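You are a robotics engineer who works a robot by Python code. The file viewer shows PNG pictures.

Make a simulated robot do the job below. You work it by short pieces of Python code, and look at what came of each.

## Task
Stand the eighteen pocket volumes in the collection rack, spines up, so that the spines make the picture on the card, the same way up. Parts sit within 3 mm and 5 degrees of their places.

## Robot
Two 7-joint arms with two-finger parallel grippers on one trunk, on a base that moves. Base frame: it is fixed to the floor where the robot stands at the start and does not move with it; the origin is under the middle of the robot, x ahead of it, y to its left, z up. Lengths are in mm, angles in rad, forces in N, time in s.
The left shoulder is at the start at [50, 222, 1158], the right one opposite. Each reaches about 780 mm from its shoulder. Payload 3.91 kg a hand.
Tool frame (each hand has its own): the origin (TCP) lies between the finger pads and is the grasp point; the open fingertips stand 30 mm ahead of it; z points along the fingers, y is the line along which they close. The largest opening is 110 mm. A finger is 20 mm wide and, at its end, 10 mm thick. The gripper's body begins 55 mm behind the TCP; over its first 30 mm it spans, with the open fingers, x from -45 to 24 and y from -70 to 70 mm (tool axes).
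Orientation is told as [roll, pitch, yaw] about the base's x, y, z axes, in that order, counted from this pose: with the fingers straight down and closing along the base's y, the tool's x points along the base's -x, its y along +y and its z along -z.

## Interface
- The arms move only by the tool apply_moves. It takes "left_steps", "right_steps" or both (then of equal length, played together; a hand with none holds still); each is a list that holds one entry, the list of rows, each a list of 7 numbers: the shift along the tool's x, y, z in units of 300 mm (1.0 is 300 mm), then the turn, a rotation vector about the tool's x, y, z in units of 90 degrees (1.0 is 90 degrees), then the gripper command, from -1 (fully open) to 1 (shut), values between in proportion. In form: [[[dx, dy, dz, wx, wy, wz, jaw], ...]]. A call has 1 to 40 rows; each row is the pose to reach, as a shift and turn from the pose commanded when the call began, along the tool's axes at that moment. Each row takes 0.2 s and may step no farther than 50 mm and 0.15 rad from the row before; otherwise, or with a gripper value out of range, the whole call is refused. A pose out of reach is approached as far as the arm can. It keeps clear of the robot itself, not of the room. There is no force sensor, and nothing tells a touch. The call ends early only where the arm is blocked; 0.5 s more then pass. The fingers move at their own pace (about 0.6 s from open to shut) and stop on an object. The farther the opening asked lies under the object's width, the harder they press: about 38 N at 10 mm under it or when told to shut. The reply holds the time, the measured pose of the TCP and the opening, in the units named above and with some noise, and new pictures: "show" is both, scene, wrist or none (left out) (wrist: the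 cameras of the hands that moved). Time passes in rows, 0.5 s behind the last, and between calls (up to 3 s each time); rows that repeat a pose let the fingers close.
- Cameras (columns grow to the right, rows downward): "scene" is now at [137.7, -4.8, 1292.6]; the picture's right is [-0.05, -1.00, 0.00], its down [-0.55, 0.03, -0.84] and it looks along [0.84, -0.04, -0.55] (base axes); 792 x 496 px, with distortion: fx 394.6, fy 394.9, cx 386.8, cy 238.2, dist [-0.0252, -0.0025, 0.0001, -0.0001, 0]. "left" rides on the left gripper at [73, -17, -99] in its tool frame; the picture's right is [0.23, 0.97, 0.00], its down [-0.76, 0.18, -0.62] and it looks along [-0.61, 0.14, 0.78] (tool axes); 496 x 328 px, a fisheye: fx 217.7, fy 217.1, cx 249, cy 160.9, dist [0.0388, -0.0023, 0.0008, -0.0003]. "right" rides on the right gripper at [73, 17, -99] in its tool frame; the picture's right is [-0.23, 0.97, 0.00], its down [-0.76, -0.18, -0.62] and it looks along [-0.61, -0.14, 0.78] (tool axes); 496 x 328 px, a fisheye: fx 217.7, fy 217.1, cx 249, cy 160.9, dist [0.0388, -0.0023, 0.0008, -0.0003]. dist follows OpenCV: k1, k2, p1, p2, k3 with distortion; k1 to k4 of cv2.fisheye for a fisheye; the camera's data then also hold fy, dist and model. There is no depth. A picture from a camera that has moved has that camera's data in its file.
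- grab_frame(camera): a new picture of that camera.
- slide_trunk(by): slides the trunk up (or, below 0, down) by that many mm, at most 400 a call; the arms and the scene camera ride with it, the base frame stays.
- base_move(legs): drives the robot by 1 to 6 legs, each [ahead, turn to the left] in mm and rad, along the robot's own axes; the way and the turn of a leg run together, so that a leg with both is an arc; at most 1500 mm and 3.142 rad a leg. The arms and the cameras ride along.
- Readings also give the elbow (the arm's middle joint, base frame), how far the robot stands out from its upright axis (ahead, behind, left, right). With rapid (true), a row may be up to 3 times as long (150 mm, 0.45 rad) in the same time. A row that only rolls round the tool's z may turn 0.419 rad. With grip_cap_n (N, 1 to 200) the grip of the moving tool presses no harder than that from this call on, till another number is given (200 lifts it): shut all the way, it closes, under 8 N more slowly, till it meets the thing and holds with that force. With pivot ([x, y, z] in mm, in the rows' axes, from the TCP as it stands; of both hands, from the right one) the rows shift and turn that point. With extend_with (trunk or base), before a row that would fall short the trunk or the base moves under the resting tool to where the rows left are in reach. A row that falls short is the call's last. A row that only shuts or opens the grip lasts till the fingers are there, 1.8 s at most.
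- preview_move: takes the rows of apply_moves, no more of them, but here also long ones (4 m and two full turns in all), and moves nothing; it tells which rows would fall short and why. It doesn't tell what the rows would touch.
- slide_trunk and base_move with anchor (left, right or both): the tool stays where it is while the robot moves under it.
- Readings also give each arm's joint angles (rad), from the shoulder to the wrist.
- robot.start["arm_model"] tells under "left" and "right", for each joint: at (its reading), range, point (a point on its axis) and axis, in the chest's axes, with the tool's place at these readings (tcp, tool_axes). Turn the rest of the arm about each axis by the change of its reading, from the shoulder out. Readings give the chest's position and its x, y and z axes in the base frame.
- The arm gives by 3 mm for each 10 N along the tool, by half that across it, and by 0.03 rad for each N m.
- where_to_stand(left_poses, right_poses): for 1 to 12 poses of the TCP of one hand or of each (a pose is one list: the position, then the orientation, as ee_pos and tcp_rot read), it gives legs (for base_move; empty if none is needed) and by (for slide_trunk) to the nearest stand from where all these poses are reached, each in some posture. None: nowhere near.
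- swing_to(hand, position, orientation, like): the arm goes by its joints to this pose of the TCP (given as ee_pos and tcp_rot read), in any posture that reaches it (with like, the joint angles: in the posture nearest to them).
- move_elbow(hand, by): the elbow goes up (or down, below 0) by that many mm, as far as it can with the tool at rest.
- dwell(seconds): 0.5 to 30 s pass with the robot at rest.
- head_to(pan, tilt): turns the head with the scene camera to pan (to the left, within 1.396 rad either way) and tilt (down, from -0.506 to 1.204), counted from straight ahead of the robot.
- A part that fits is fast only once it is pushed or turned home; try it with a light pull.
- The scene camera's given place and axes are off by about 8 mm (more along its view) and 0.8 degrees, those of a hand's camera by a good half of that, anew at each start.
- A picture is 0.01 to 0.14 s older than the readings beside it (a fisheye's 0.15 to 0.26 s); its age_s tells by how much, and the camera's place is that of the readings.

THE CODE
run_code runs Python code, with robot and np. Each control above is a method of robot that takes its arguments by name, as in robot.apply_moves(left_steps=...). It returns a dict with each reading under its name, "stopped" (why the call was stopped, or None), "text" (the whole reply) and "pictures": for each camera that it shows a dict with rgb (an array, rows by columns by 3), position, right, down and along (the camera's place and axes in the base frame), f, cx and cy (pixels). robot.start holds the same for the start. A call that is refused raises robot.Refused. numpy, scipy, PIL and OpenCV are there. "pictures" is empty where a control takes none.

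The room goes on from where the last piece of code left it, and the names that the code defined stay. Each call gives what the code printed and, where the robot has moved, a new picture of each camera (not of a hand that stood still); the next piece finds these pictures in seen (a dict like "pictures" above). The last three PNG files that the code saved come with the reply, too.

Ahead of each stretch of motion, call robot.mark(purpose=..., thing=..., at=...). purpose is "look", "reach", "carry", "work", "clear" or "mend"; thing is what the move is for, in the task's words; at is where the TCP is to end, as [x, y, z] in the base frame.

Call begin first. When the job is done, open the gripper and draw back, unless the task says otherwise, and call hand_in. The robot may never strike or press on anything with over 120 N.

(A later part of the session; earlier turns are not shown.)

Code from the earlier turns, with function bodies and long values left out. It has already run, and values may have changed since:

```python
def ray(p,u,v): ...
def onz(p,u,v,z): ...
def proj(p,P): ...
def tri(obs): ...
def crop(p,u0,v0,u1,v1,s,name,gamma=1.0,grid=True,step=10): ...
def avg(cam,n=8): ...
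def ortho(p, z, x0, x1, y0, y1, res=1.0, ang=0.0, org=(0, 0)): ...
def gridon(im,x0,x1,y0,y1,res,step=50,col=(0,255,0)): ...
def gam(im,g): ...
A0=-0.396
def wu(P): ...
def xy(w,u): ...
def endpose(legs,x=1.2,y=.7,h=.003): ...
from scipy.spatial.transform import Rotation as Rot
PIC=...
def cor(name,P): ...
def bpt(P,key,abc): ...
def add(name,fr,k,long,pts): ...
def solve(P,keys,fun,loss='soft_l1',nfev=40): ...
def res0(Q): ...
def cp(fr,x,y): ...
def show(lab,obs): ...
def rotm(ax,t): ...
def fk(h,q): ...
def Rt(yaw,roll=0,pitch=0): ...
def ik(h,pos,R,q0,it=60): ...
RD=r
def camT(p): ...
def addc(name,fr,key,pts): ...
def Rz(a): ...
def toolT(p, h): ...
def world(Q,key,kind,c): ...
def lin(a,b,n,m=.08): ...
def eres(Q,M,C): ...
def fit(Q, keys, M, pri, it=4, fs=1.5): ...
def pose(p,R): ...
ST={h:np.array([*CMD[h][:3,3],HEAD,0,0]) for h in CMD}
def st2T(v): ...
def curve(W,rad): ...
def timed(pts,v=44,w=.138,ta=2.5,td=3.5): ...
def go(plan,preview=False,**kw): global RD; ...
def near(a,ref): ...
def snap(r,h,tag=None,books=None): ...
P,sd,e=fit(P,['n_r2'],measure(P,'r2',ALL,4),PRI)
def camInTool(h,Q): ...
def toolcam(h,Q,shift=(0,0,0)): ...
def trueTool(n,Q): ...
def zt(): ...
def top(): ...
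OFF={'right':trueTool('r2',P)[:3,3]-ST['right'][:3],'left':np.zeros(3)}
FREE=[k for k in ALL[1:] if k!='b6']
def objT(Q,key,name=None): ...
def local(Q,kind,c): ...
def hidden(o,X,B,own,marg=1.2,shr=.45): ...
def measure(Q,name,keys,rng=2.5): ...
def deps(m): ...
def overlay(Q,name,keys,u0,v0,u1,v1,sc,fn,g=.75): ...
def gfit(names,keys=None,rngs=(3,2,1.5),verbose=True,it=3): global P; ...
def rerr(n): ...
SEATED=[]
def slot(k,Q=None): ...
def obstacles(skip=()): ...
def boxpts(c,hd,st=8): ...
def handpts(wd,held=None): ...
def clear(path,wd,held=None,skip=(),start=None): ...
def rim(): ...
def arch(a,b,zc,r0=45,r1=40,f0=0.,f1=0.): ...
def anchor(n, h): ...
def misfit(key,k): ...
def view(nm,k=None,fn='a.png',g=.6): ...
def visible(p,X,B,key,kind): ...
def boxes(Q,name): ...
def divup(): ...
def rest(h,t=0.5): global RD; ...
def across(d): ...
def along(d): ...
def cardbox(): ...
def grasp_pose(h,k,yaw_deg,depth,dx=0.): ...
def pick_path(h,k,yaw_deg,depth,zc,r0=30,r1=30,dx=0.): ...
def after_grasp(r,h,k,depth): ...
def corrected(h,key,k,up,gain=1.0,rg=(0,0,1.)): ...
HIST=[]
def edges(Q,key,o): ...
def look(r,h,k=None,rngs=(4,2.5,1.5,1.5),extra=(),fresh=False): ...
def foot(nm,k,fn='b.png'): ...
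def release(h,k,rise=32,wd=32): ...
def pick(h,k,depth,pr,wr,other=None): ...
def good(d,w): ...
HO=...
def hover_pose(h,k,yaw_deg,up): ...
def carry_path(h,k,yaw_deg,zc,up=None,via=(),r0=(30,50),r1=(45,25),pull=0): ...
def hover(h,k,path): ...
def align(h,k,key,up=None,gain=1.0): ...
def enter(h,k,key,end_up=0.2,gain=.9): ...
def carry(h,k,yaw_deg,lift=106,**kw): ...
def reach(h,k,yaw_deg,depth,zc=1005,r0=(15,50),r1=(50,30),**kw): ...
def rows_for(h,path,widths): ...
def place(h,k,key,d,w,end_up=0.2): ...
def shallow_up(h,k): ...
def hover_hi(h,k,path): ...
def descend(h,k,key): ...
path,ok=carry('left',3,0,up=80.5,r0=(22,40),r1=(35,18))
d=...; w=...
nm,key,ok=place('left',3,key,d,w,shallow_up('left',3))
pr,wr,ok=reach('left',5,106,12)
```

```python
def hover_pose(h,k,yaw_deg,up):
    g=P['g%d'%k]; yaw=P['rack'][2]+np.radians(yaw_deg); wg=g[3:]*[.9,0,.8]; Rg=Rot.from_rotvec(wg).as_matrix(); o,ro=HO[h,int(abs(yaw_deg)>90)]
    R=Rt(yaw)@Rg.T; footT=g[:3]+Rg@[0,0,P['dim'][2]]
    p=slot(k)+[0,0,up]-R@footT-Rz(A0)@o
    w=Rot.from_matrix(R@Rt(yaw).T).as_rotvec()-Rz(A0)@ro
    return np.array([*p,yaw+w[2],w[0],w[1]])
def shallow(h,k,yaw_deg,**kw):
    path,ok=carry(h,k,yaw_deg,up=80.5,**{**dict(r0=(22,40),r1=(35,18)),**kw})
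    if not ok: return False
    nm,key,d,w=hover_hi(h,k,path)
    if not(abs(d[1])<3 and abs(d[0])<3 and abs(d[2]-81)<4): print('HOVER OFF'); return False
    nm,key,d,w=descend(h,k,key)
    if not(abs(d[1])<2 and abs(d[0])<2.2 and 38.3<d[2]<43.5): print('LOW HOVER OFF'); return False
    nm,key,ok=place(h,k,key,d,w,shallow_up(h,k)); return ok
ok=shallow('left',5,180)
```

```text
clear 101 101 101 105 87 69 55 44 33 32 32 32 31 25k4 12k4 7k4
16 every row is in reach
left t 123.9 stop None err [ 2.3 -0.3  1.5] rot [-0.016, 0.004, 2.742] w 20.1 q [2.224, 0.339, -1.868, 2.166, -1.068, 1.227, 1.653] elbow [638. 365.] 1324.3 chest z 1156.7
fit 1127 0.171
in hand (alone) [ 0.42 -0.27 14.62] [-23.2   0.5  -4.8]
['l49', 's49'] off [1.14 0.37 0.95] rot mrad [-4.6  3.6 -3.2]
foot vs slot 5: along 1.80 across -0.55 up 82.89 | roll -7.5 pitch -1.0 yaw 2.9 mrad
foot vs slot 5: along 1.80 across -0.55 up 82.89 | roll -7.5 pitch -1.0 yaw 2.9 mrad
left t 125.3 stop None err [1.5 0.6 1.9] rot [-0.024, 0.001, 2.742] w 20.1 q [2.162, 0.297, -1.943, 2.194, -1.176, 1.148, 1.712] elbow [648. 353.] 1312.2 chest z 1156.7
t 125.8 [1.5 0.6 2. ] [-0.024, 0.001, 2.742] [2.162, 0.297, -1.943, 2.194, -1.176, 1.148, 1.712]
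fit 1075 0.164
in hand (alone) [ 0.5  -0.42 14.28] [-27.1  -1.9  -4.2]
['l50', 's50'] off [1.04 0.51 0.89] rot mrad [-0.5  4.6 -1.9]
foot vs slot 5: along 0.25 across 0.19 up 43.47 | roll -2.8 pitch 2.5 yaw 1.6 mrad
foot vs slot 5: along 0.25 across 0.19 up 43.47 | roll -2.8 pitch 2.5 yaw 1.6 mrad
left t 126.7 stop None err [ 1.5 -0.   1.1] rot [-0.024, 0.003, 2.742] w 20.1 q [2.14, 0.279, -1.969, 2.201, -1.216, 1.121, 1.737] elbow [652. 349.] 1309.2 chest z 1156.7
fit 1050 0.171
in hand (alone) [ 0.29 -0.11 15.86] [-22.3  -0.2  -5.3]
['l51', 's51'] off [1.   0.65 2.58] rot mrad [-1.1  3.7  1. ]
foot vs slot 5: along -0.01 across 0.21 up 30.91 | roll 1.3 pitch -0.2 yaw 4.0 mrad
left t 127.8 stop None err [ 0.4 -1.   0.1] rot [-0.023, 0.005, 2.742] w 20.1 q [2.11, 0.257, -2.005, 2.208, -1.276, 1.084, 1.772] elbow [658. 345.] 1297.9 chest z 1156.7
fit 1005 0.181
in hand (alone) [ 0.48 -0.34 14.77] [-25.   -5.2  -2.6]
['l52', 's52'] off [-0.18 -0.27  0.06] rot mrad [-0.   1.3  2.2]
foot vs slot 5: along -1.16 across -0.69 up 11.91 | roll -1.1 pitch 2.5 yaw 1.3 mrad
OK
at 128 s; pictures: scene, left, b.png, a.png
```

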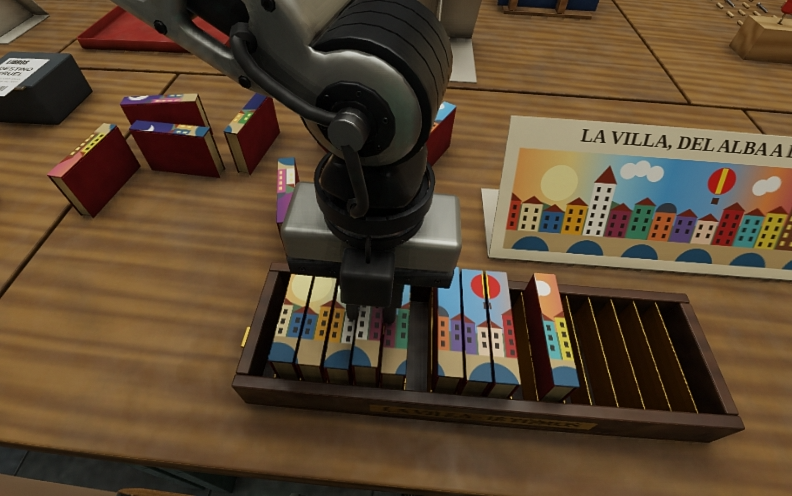

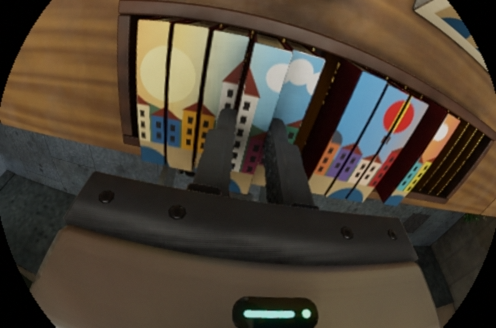

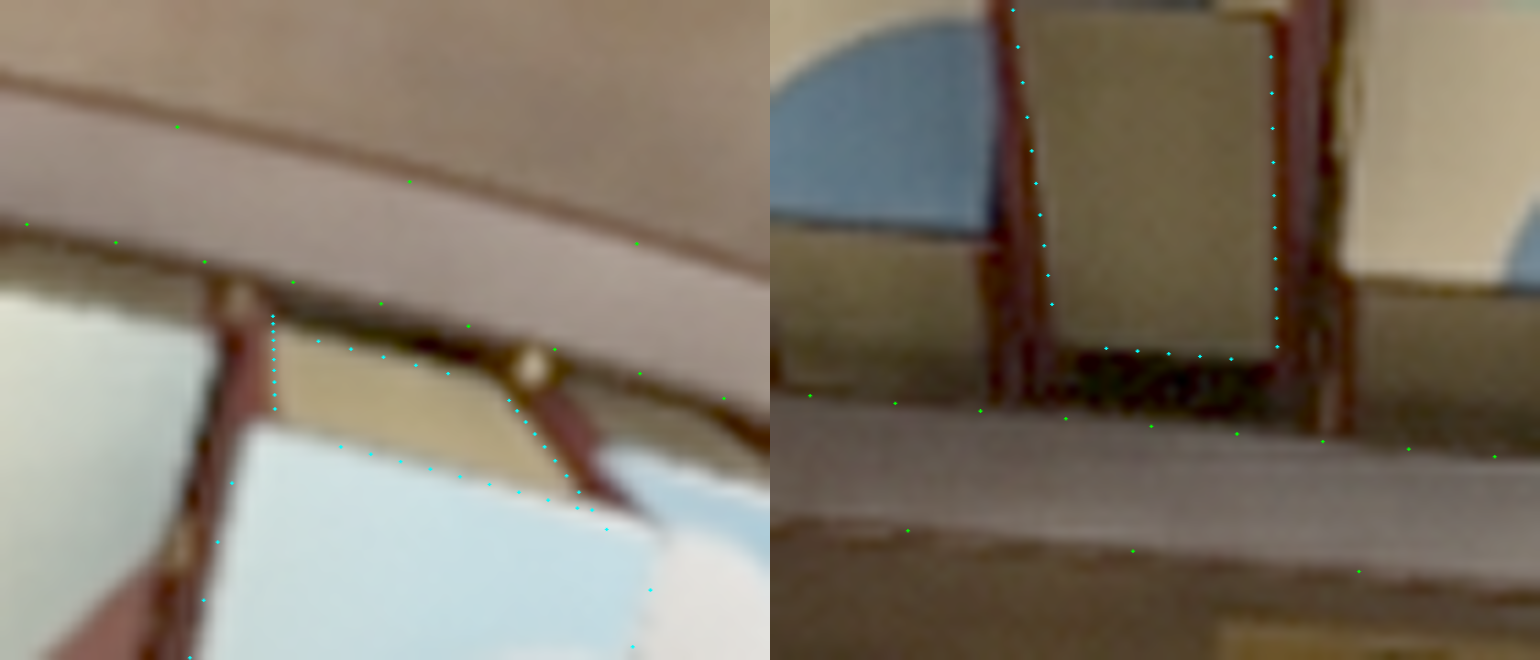

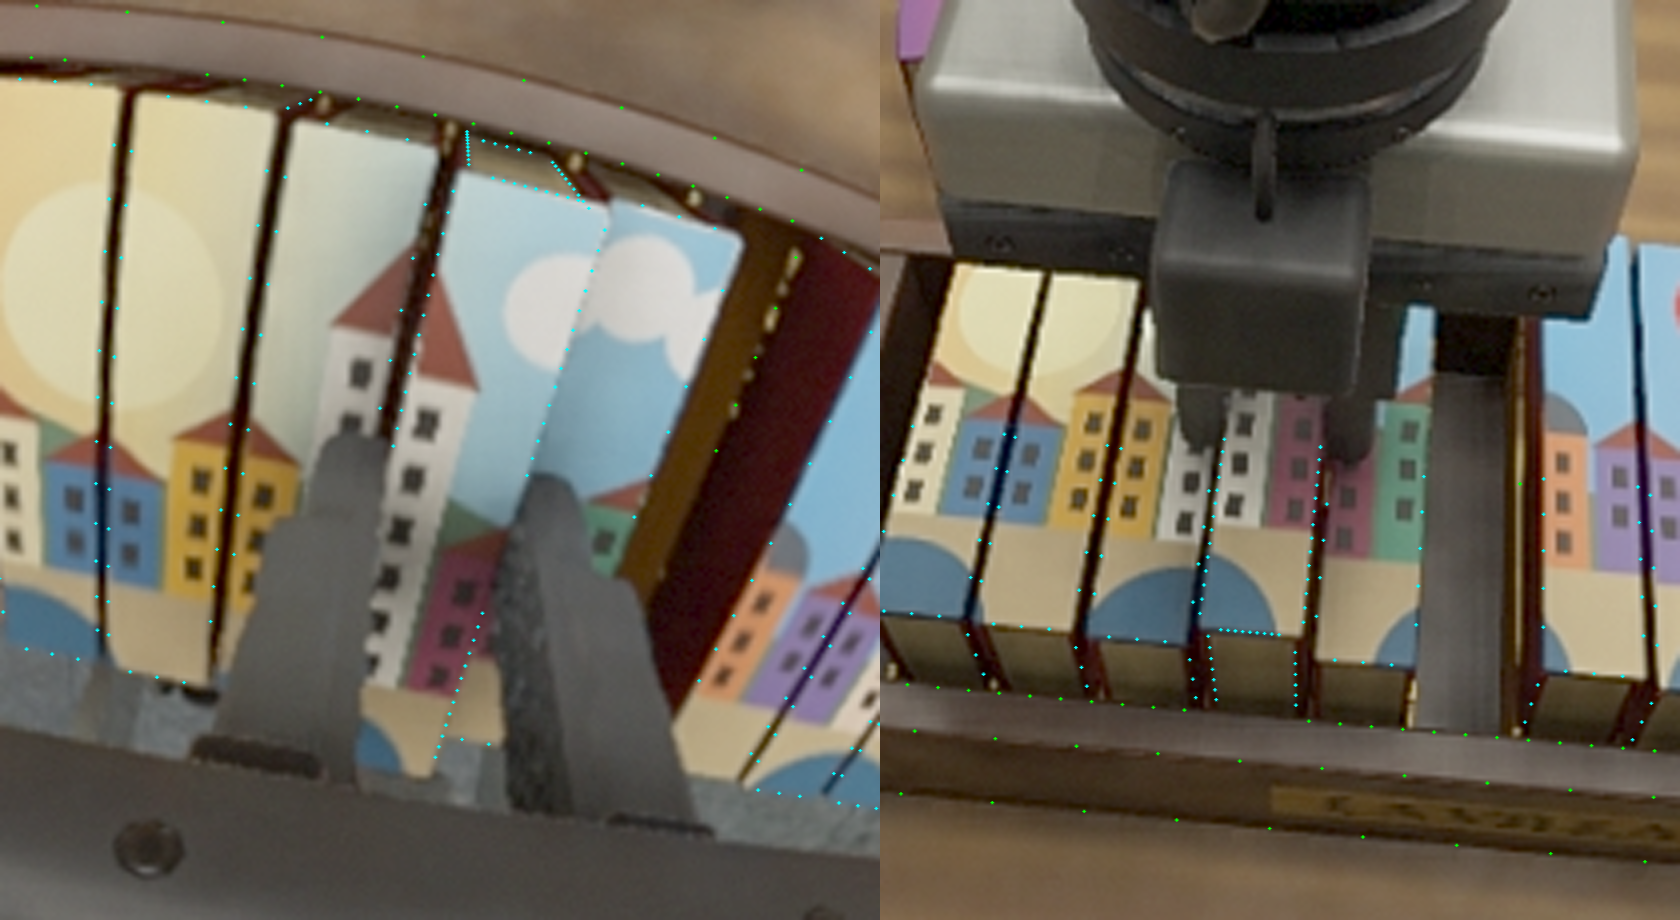

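```python
def slot(k,Q=None):
    Q=Q or P; R,t=objT(Q,'rack'); return t+R@[0,(9.5-k)*Q['rin'][4]+{1:.45,18:-.45}.get(k,0),Q['rin'][3]]
r=release('left',5,rise=16)
pr,wr,ok=reach('left',1,220,12)
if ok: nm=pick('left',1,12,pr,wr)
```

```text
left t 129.3 stop None err [ 0.8 -0.1  0.9] rot [-0.002, 0.002, 2.74] w 32.4 q [2.143, 0.291, -1.979, 2.218, -1.229, 1.089, 1.738] elbow [650. 353.] 1307.3 chest z 1156.9
clear 18k6 26 30 32 40 40 40 42 54 65 64 63 63 69
14 every row is in reach
left t 132.4 stop None err [-0.4 -1.8  2.6] rot [0.0, 0.001, -2.851] w 20.2 q [1.768, 0.199, -2.094, 0.913, -1.112, 1.323, 1.309] elbow [694. 324.] 1207.3 chest z 1158.6
fit 1098 0.155
in hand (alone) [ 1.79  0.09 16.54] [12.6 -8.1 -2.7]
['l53', 's53'] off [-0.59 -1.57  1.24] rot mrad [ 2.6 -4.3 -3.9]
foot vs slot 3: along 0.43 across 0.48 up -0.01 | roll 6.4 pitch 2.6 yaw -1.0 mrad
foot vs slot 5: along -0.68 across 0.95 up -0.15 | roll 10.3 pitch 5.1 yaw 3.0 mrad
at 132 s; pictures: scene, left, a.png
```

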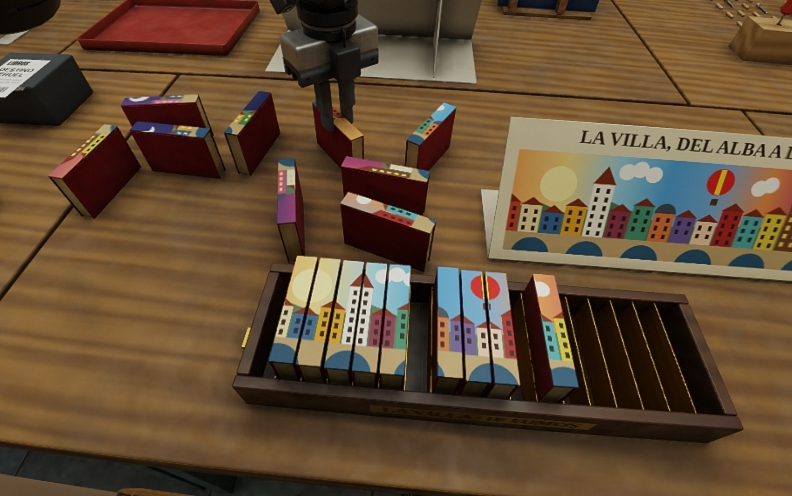

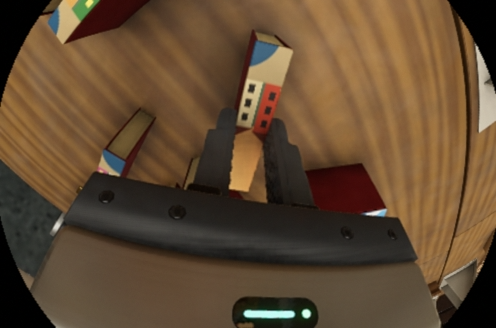

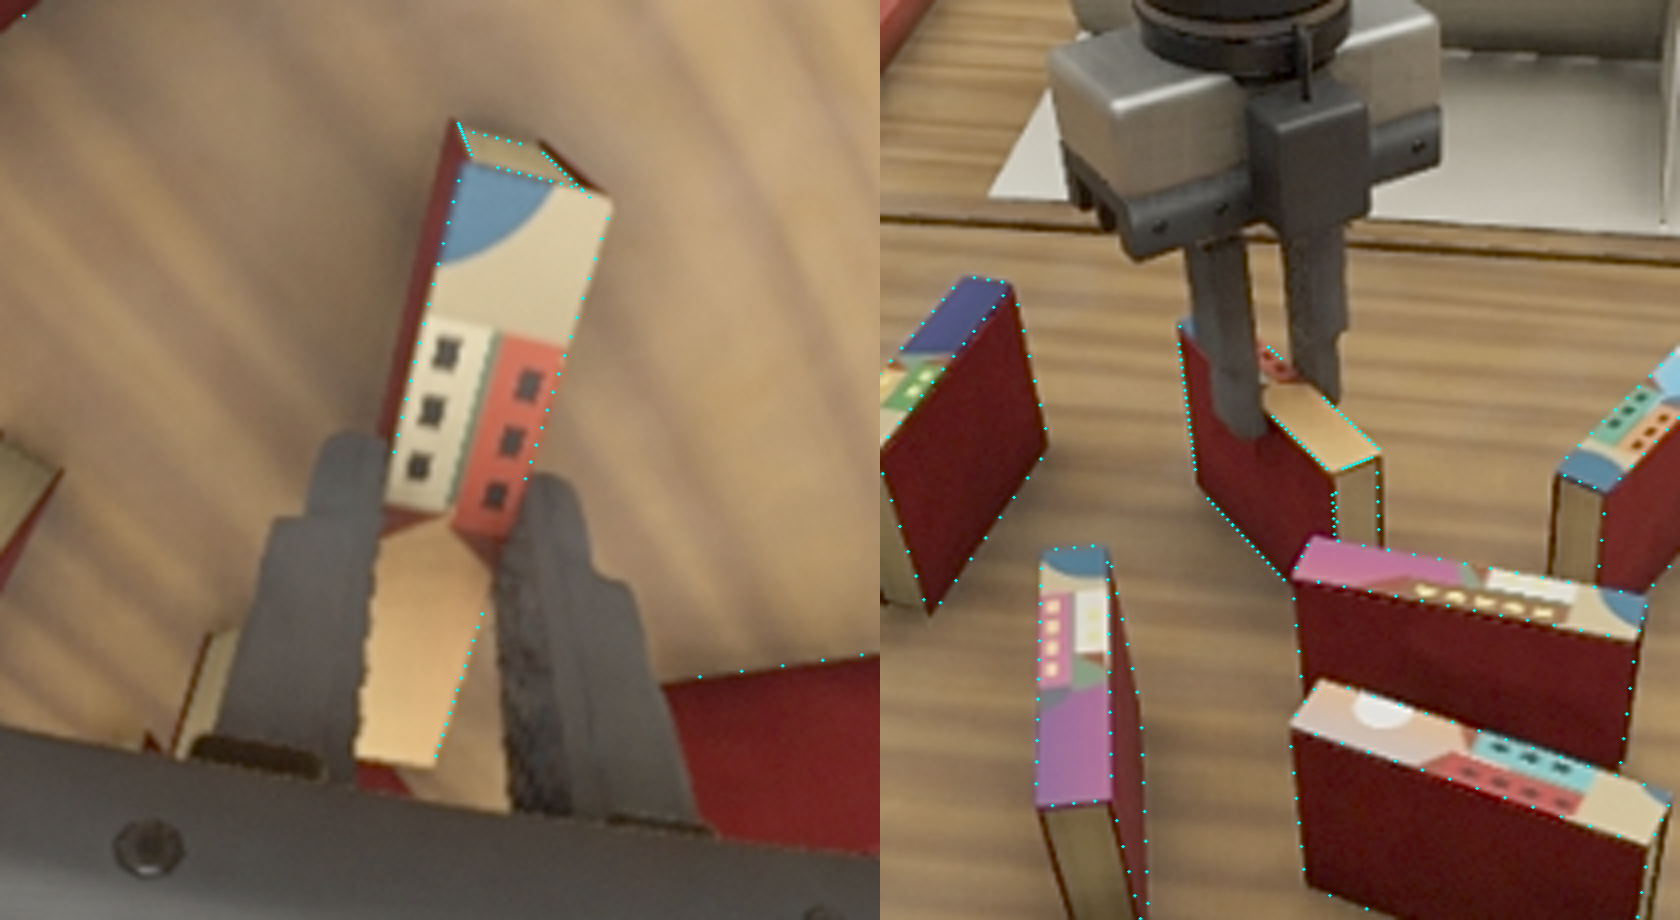

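```python
ok=shallow('left',1,0)
```

```text
clear 34 34 34 34 40 40 40 41 42 41 40 40 40 40 40 40 40 40 40 40 40 40 32 31 31 31 31 31 31 29 26 21k2 11k2 7k2
34 every row is in reach
left t 139.5 stop None err [ 0.7 -1.2  0.8] rot [0.008, -0.003, -0.398] w 20.2 q [1.953, 0.763, -1.628, 2.36, -1.23, 1.531, -1.546] elbow [620. 477.] 1240.8 chest z 1156.5
fit 1202 0.183
in hand (alone) [ 0.98  0.3  20.52] [ 5.8  1.8 -5. ]
['l54', 's54'] off [-0.41  0.68  2.5 ] rot mrad [-5.9 -1.9 -0.3]
foot vs slot 1: along 0.55 across 0.30 up 79.31 | roll -1.4 pitch -2.2 yaw 3.6 mrad
foot vs slot 1: along 0.55 across 0.30 up 79.31 | roll -1.4 pitch -2.2 yaw 3.6 mrad
left t 140.9 stop None err [ 0.8  0.1 -0.4] rot [0.004, -0.002, -0.396] w 20.2 q [1.864, 0.764, -1.698, 2.396, -1.372, 1.475, -1.517] elbow [624. 475.] 1221.1 chest z 1156.5
t 141.4 [ 0.7  0.2 -0.5] [0.004, -0.001, -0.396] [1.864, 0.763, -1.698, 2.396, -1.372, 1.477, -1.517]
fit 1083 0.159
in hand (alone) [ 1.26 -0.06 16.92] [ 6.5  0.4 -2.5]
['l55', 's55'] off [-0.91  1.53 -0.83] rot mrad [-5.5  1.2  4.5]
foot vs slot 1: along -0.81 across 0.55 up 41.27 | roll -0.8 pitch -0.4 yaw 3.4 mrad
foot vs slot 1: along -0.81 across 0.55 up 41.27 | roll -0.8 pitch -0.4 yaw 3.4 mrad
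left t 142.3 stop None err [ 0.8 -0.6  0.2] rot [0.008, -0.003, -0.404] w 20.2 q [1.84, 0.754, -1.717, 2.395, -1.41, 1.464, -1.515] elbow [629. 471.] 1214.1 chest z 1156.5
fit 1051 0.162
in hand (alone) [ 1.28 -0.05 16.86] [ 8.6  0.7 -2.4]
['l56', 's56'] off [-0.64  0.3   0.15] rot mrad [ 3.   1.5 -0.3]
foot vs slot 1: along 0.07 across -0.53 up 31.84 | roll 5.5 pitch 0.2 yaw -5.0 mrad
left t 143.4 stop None err [ 1.5 -1.1  0.2] rot [0.008, -0.003, -0.405] w 20.2 q [1.799, 0.747, -1.773, 2.396, -1.492, 1.426, -1.506] elbow [628. 473.] 1208.1 chest z 1159.0
fit 977 0.19
in hand (alone) [ 1.19  0.19 18.44] [ 2.9 -1.7 -3.7]
['l57', 's57'] off [ 0.5  -0.06  2.07] rot mrad [ 5.3 -2.2 -0.5]
foot vs slot 1: along 1.80 across 0.16 up 11.97 | roll 10.2 pitch -5.9 yaw -2.3 mrad
OK
at 143 s; pictures: scene, left, b.png, a.png
```

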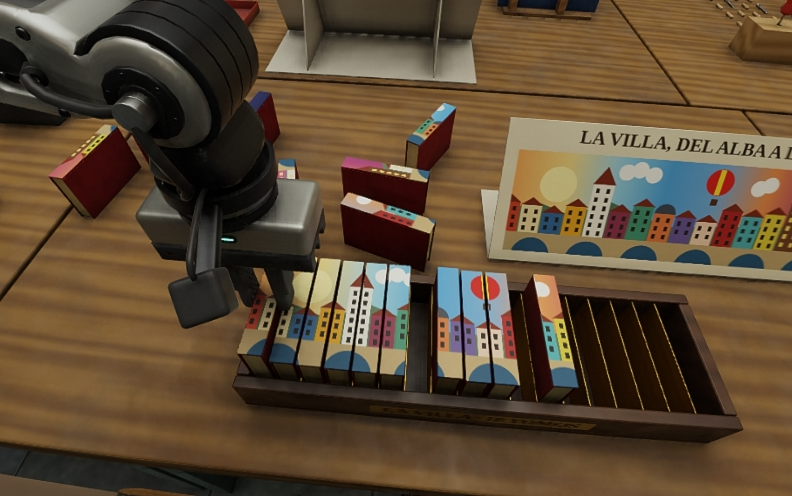

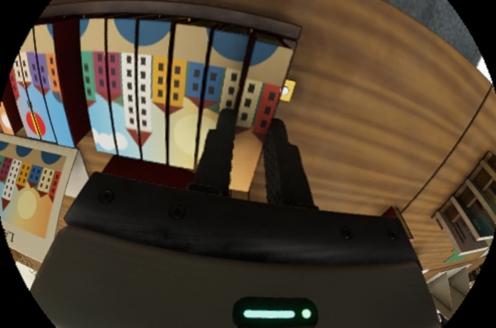

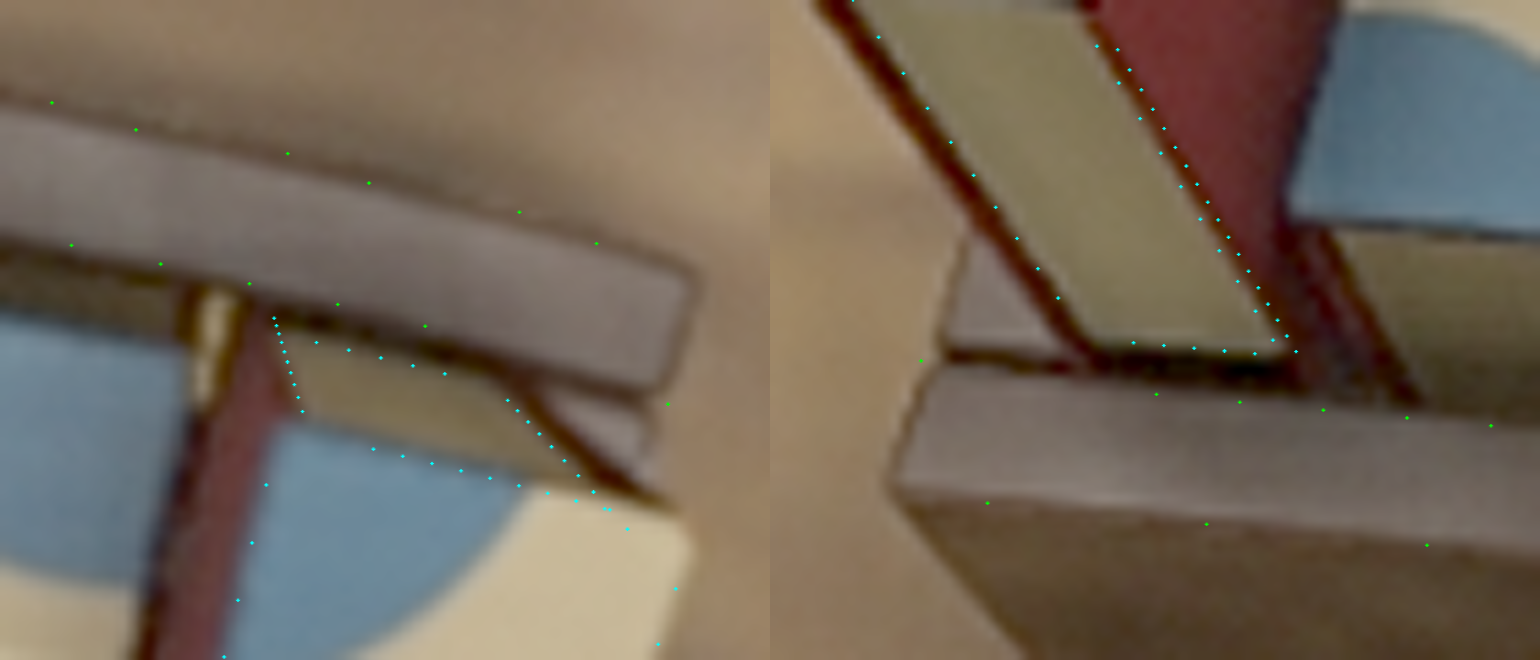

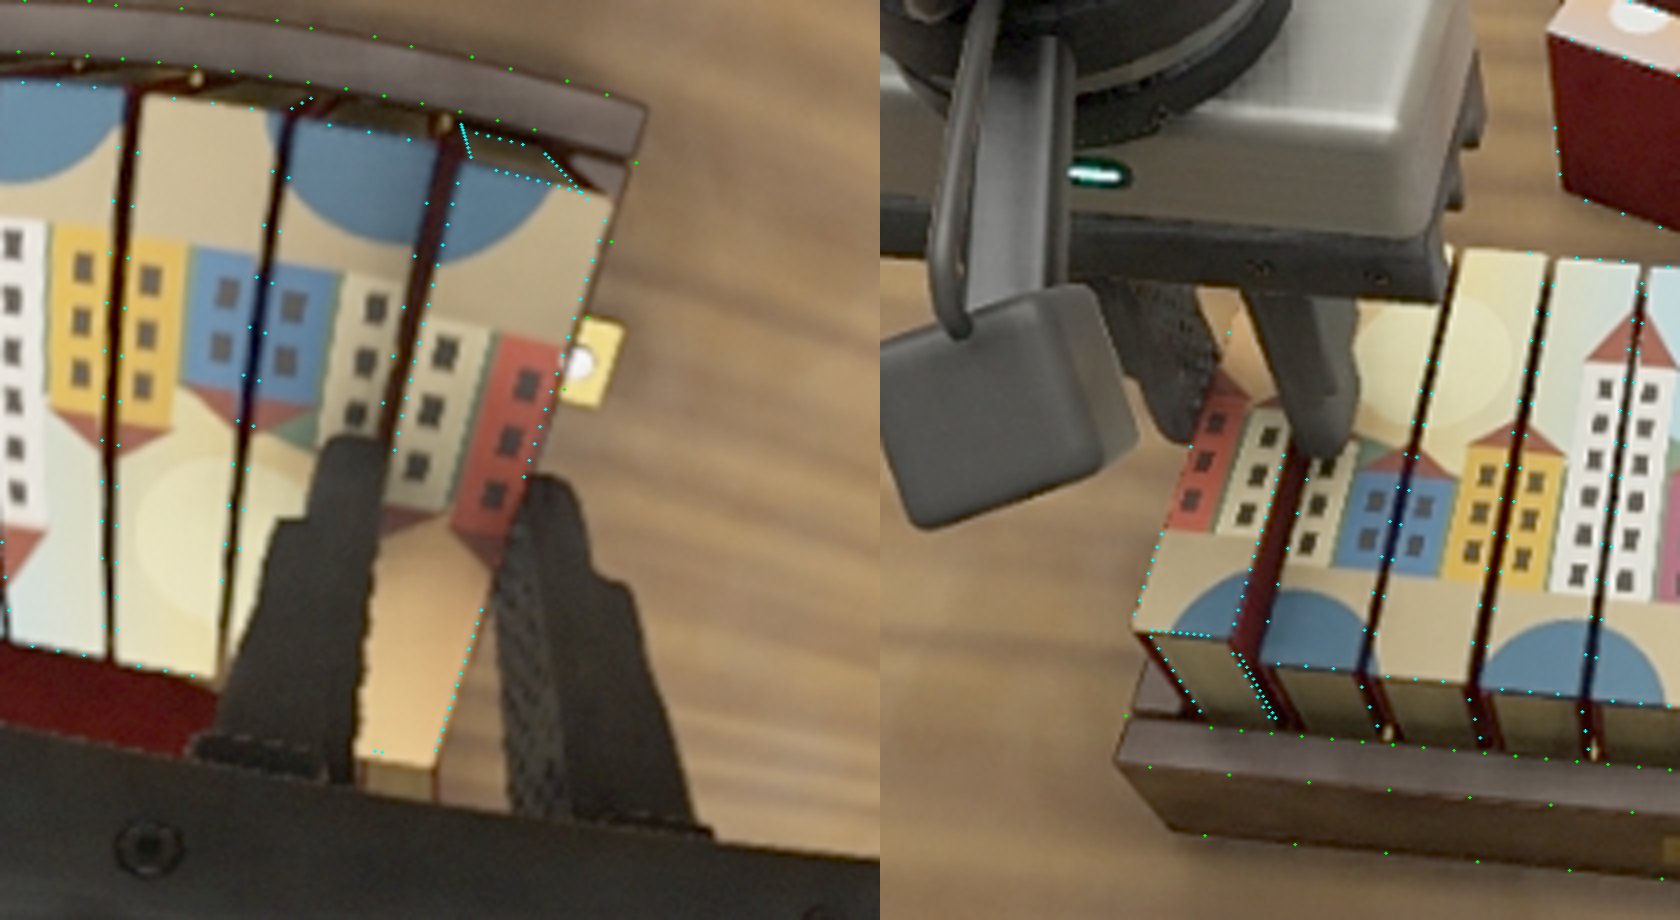

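```python
r=release('left',1,rise=45)
def lreach(base,th,w_,u_,z):
    c,s_=np.cos(th),np.sin(th); d=np.array([w_-base[0],u_-base[1]]); x=c*d[0]+s_*d[1]-50; y=-s_*d[0]+c*d[1]-222.2; zz=z+194-1157
    v=np.array([x,y,zz]); D=np.linalg.norm(v); a=(298.2**2-288.7**2+D*D)/(2*D)
    if D>586: return D,np.nan
    rr=np.sqrt(298.2**2-a*a); n=v/D; ey=a*n[1]+rr*np.sqrt(1-n[1]**2); return D,np.arcsin(ey/298.2)
T_=[('s%d'%k,*wu(slot(k))) for k in(7,11,16,18)]+[(k,*wu(P[k][:2])) for k in FREE]
for base,th in(((349,67),-.3),((334,70),-.4),((330,70),-.5),((320,72),-.6)):
    print(base,th,' '.join('%s:%d/%.2f'%(n,*lreach(base,th,w_,u_,1060)) for n,w_,u_ in T_), 'low s7 %d'%lreach(base,th,*wu(slot(7)),965)[0])
print(RD['stands out'],RD['right_elbow'],wu(RD['right_elbow']))
crop(PIC['r25'],0,150,200,328,5,'a.png',.55,step=10); crop(PIC['r20'],60,150,440,260,4,'b.png',.55); crop(PIC['l34'],330,0,496,200,5,'c.png',.55)
```

```text
left t 144.9 stop None err [-0.7 -0.8  0.4] rot [-0.001, -0.004, -0.403] w 32.2 q [1.881, 0.763, -1.667, 2.386, -1.332, 1.491, -1.529] elbow [623. 477.] 1224.7 chest z 1159.0
(349, 67) -0.3 s7:288/0.45 s11:363/0.14 s16:466/-0.23 s18:510/-0.40 b7:534/0.28 b11:357/0.68 b13:447/1.52 b14:416/0.65 b15:341/1.07 b16:535/1.06 b17:455/1.27 b18:487/0.96 low s7 271
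(334, 70) -0.4 s7:278/0.57 s11:353/0.26 s16:456/-0.11 s18:500/-0.27 b7:526/0.42 b11:349/0.81 b13:448/1.51 b14:409/0.78 b15:336/1.20 b16:534/1.18 b17:454/1.39 b18:483/1.09 low s7 261
(330, 70) -0.5 s7:260/0.69 s11:335/0.37 s16:439/0.01 s18:482/-0.14 b7:508/0.60 b11:331/0.96 b13:445/1.37 b14:392/0.94 b15:321/1.36 b16:527/1.34 b17:447/1.54 b18:472/1.25 low s7 241
(320, 72) -0.6 s7:246/0.83 s11:320/0.50 s16:424/0.14 s18:467/-0.01 b7:497/0.75 b11:320/1.10 b13:448/1.26 b14:381/1.08 b15:314/1.50 b16:527/1.46 b17:446/1.47 b18:468/1.39 low s7 227
[337.0, 293.0, 474.0, 580.0] [178.8, -566.7, 1159.0] [ 383.557 -453.875]
at 145 s; pictures: scene, left, a.png, b.png, c.png
```

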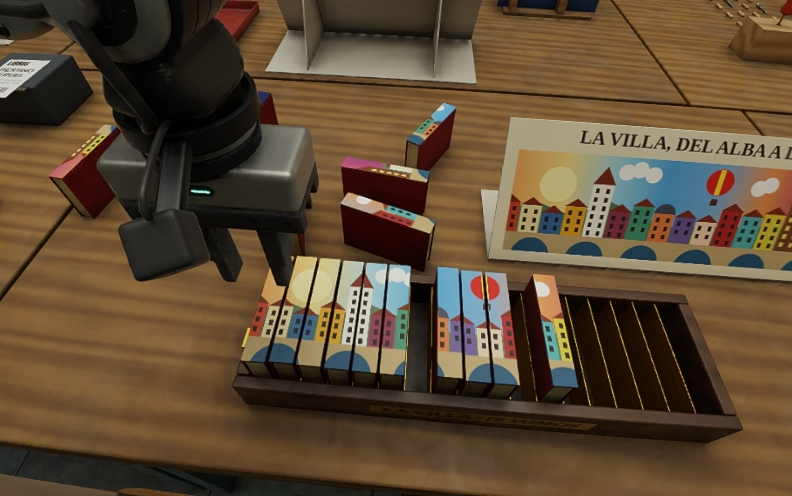

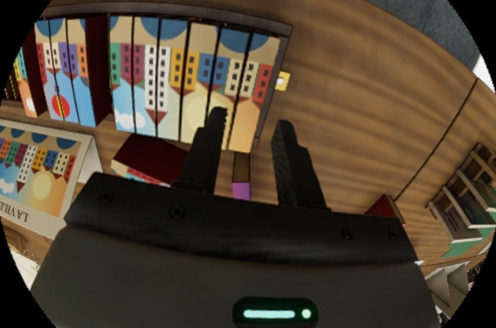

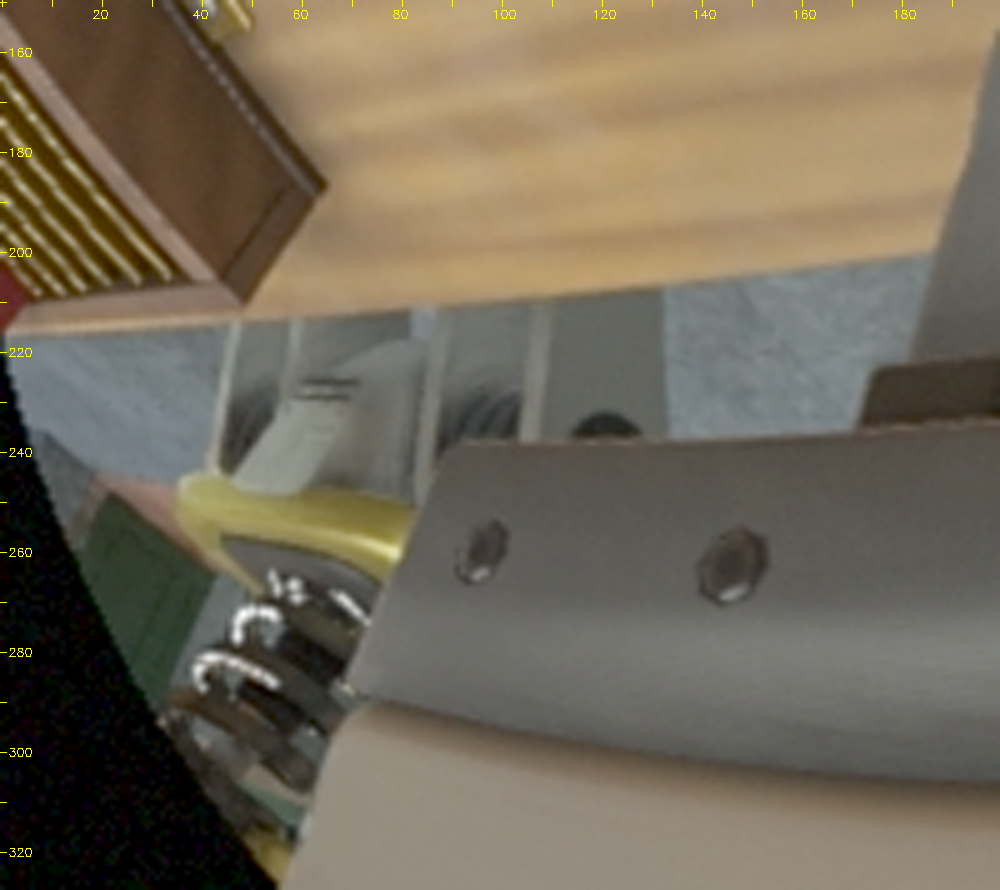

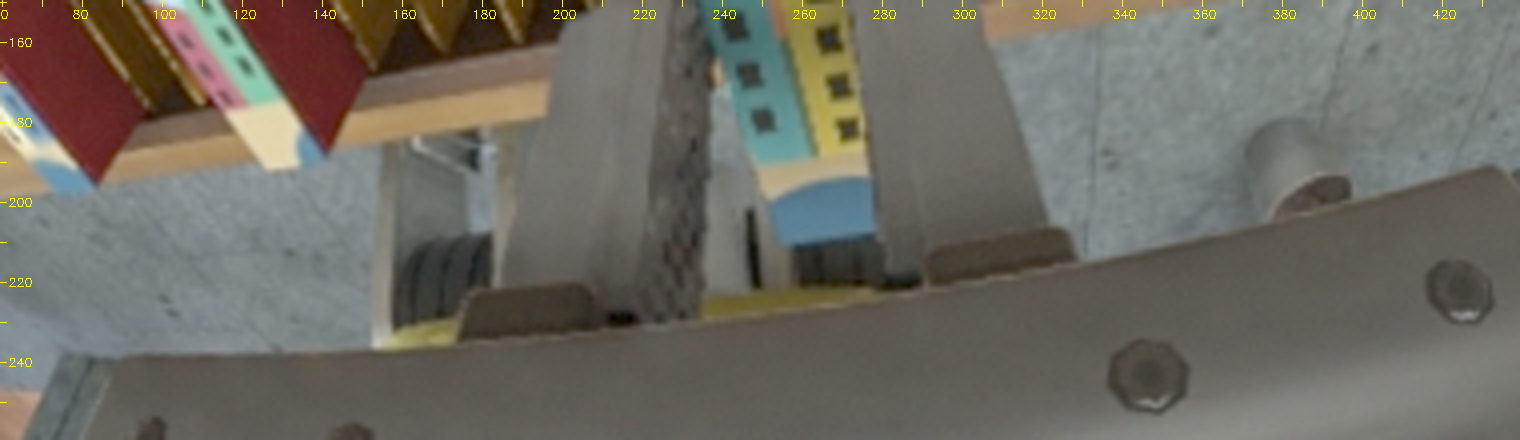

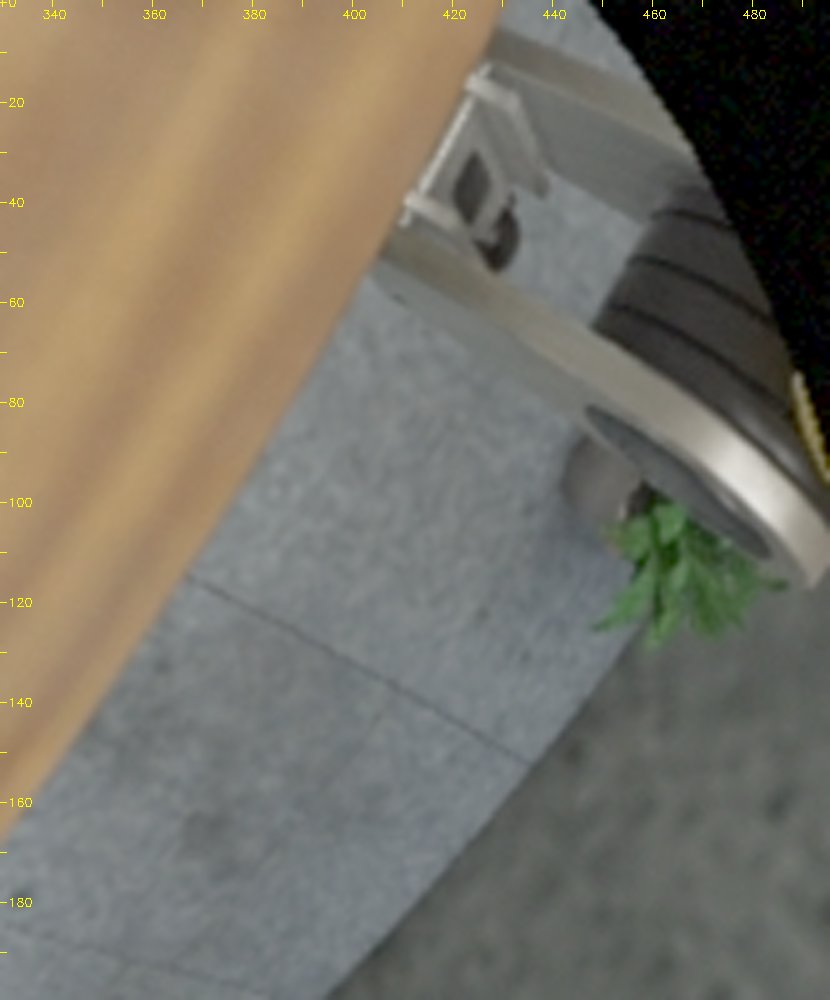

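```python
pots=[wu(onz(cor('r20',P),382,186,0)),wu(onz(cor('l34',P),450,96,0)),wu(onz(cor('r2',P),97,183,0))]; print('pots',pots)
if min(np.linalg.norm(q-[335,70]) for q in pots)>800:
    before=robot.grab_frame(camera='scene')['pictures']['scene']
    robot.mark(purpose='reach',thing='pocket volume 14',at=[*map(float,P['b14'][:2]),float(top()+6)])
    r=robot.base_move(legs=[[-25,-0.455]]); RD=r; print(r['text'])
    D=camT(r['pictures']['scene'])@np.linalg.inv(camT(before)); dyaw=Rot.from_matrix(D[:3,:3]).as_rotvec(); print(dyaw,wu(r['robot x, y, heading'][:2]))
    c0=np.array(before['position']);c1=np.array(r['pictures']['scene']['position']); Rd=Rz(dyaw[2])
    for h in ST:
        v=ST[h].copy(); v[:2]=(Rd@(v[:3]-c0)+c1)[:2]; v[3]+=dyaw[2]; v[4:]=(Rd@[*v[4:],0])[:2]; ST[h]=v; print(h,np.array(r[h+'_ee_pos'])-v[:3],r[h+'_tcp_rot'],v[3])
    r=robot.head_to(pan=0.5,tilt=0.9)
```

```text
pots [array([-656.809, -892.502]), array([-682.616,  145.115]), array([-711.512, -903.105])]
clock: 146.8
left_ee_pos: [604.9, -187.2, 1018.3]
left_tcp_rot: [-0.001, -0.002, -0.849]
left_gripper_width: 32.2
left_joint angles: [1.88, 0.763, -1.669, 2.384, -1.333, 1.491, -1.532]
left_elbow: [811.7, 12.3, 1227.5]
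right_ee_pos: [208.4, -544.9, 1064.7]
right_tcp_rot: [0.001, 0.0, -1.094]
right_gripper_width: 32.2
right_joint angles: [1.922, 1.667, -1.541, 2.135, -1.391, 1.906, -2.405]
right_elbow: [-40.1, -428.1, 1155.4]
trunk travel left (down, up): [-401.0, 82.0]
robot x, y, heading: [325.9, -62.5, -0.859]
stands out: [337.0, 293.0, 474.0, 580.0]
chest position: [326.2, -56.7, 1159.5]
chest axes: [[0.656, -0.7548, 0.0001], [0.7548, 0.656, 0.0002], [-0.0002, -0.0001, 1.0]]
head pan, tilt: [0.099, 0.902]
[ 0.    -0.    -0.443] [324.787  68.047]
left [ 0.011 -1.766 -0.965] [-0.001, -0.002, -0.849] -0.8453191036983583
right [-0.958 -1.067 -0.3  ] [0.001, 0.0, -1.094] -1.0887447905363197
at 148 s; pictures: scene, right, left
```

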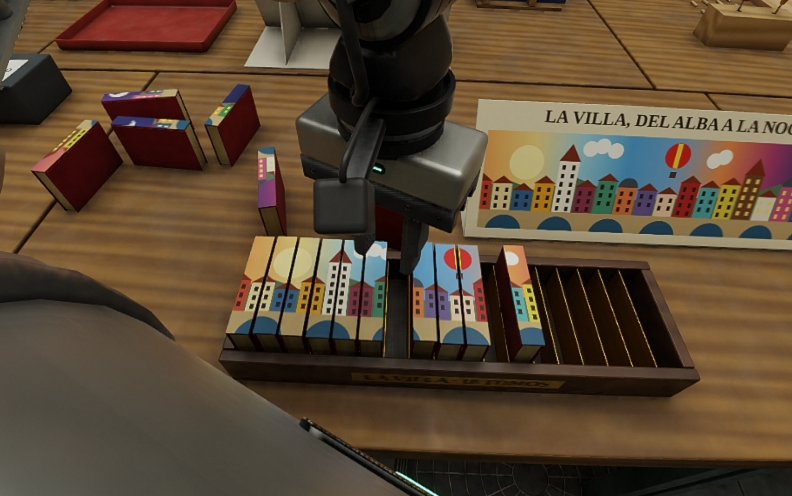

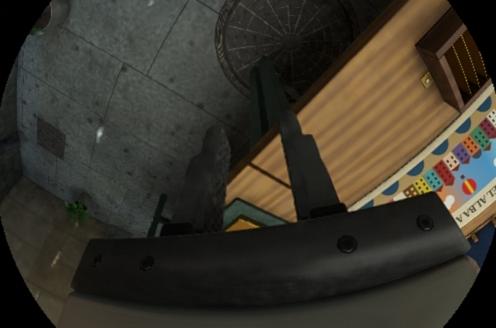

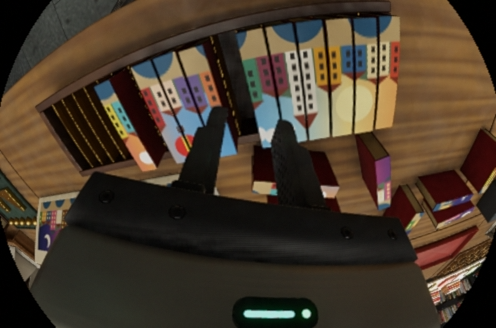

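```python
rr_=dict(r); rr_['pictures']={'left':seen['left'],'scene':seen['scene']}
nm=look(rr_,'left',extra=['k1']); misfit('k1',1); print(P['n_'+nm[1]])
overlay(P,nm[1],['rack']+FREE+SEATED,0,70,720,400,2,'b.png',.7)
pr,wr,ok=reach('left',14,80,20,zc=1020)
```

```text
fit 1371 0.167
['l58', 's58'] off [-0.8  -0.42 -1.67] rot mrad [-2.  -1.1 -3.3]
foot vs slot 1: along -0.24 across -0.11 up -0.19 | roll 3.5 pitch 3.1 yaw 3.3 mrad
[-0.281 -0.184 -0.207 -0.    -0.     0.   ]
clear 45 46 46 46 46 46 47 50 55 55 55 55 53 50 41 24b11 19b11 18b11 18b11 32
20 every row is in reach
at 148 s; pictures: scene, b.png
```

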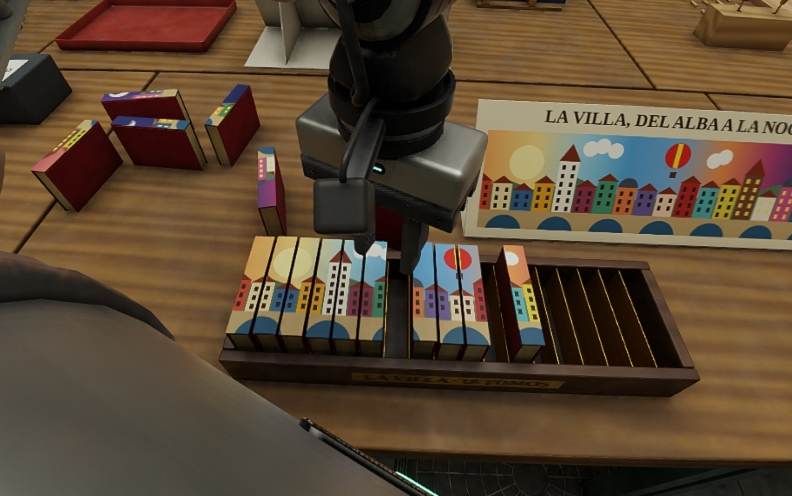

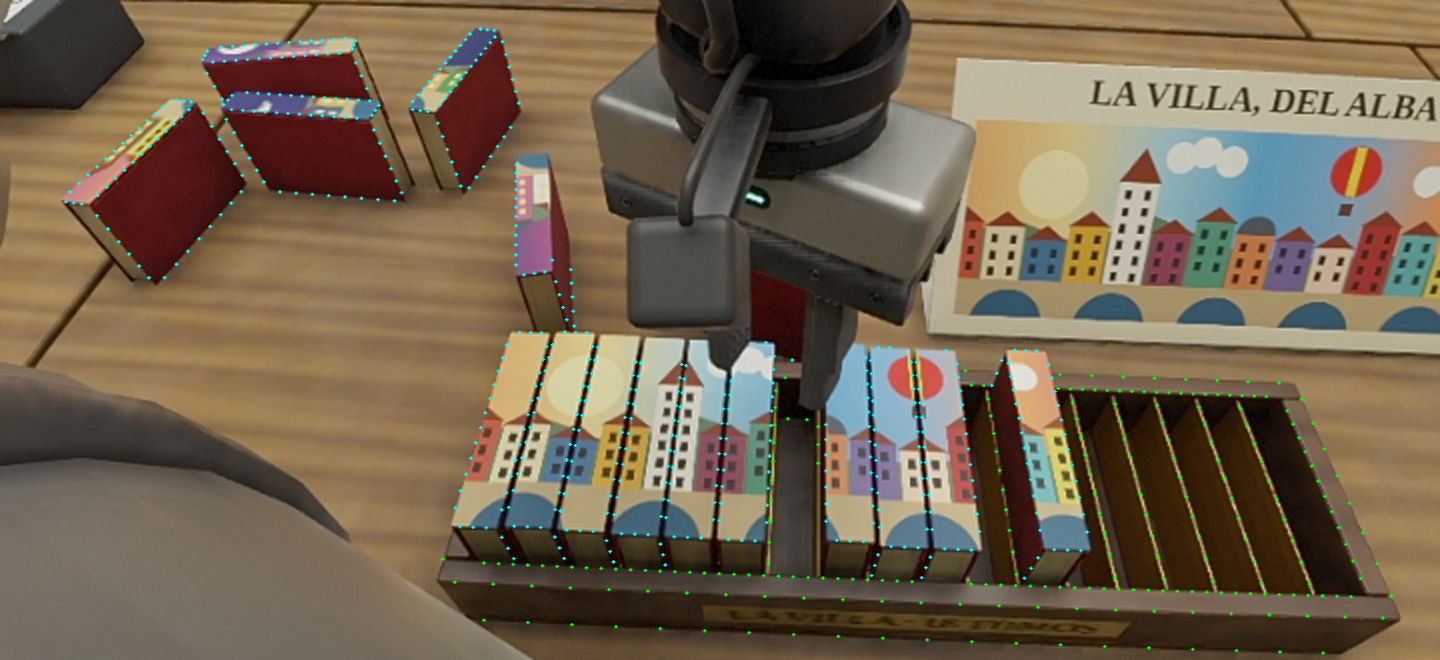

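```python
nm=pick('left',14,20,pr,wr)
path,ok=carry('left',14,0,r0=(22,40),r1=(35,20))
```

```text
left t 152.6 stop None err [-0.1 -3.1  1.7] rot [0.0, -0.001, 1.005] w 20.4 q [1.768, 0.915, -1.902, 1.789, -1.489, 1.375, -0.435] elbow [740. 364.] 1191.5 chest z 1157.8
fit 1270 0.165
in hand (alone) [-0.44 -0.03  7.09] [-0.5 -1.2 -1.7]
['l59', 's59'] off [-0.28 -2.96 -0.01] rot mrad [ 0.7  1.1 -1.2]
foot vs slot 5: along -0.11 across 0.30 up -0.34 | roll 0.6 pitch 0.1 yaw 1.5 mrad
foot vs slot 1: along -0.69 across 0.63 up 0.13 | roll 16.8 pitch 7.7 yaw 4.0 mrad
clear 29 35 41 41 39 33 32 27 23k12 23k12 23k12 23k12 23k12 22k12 21rac 7rac 2rac
17 every row is in reach
at 153 s; pictures: scene, left, a.png
```

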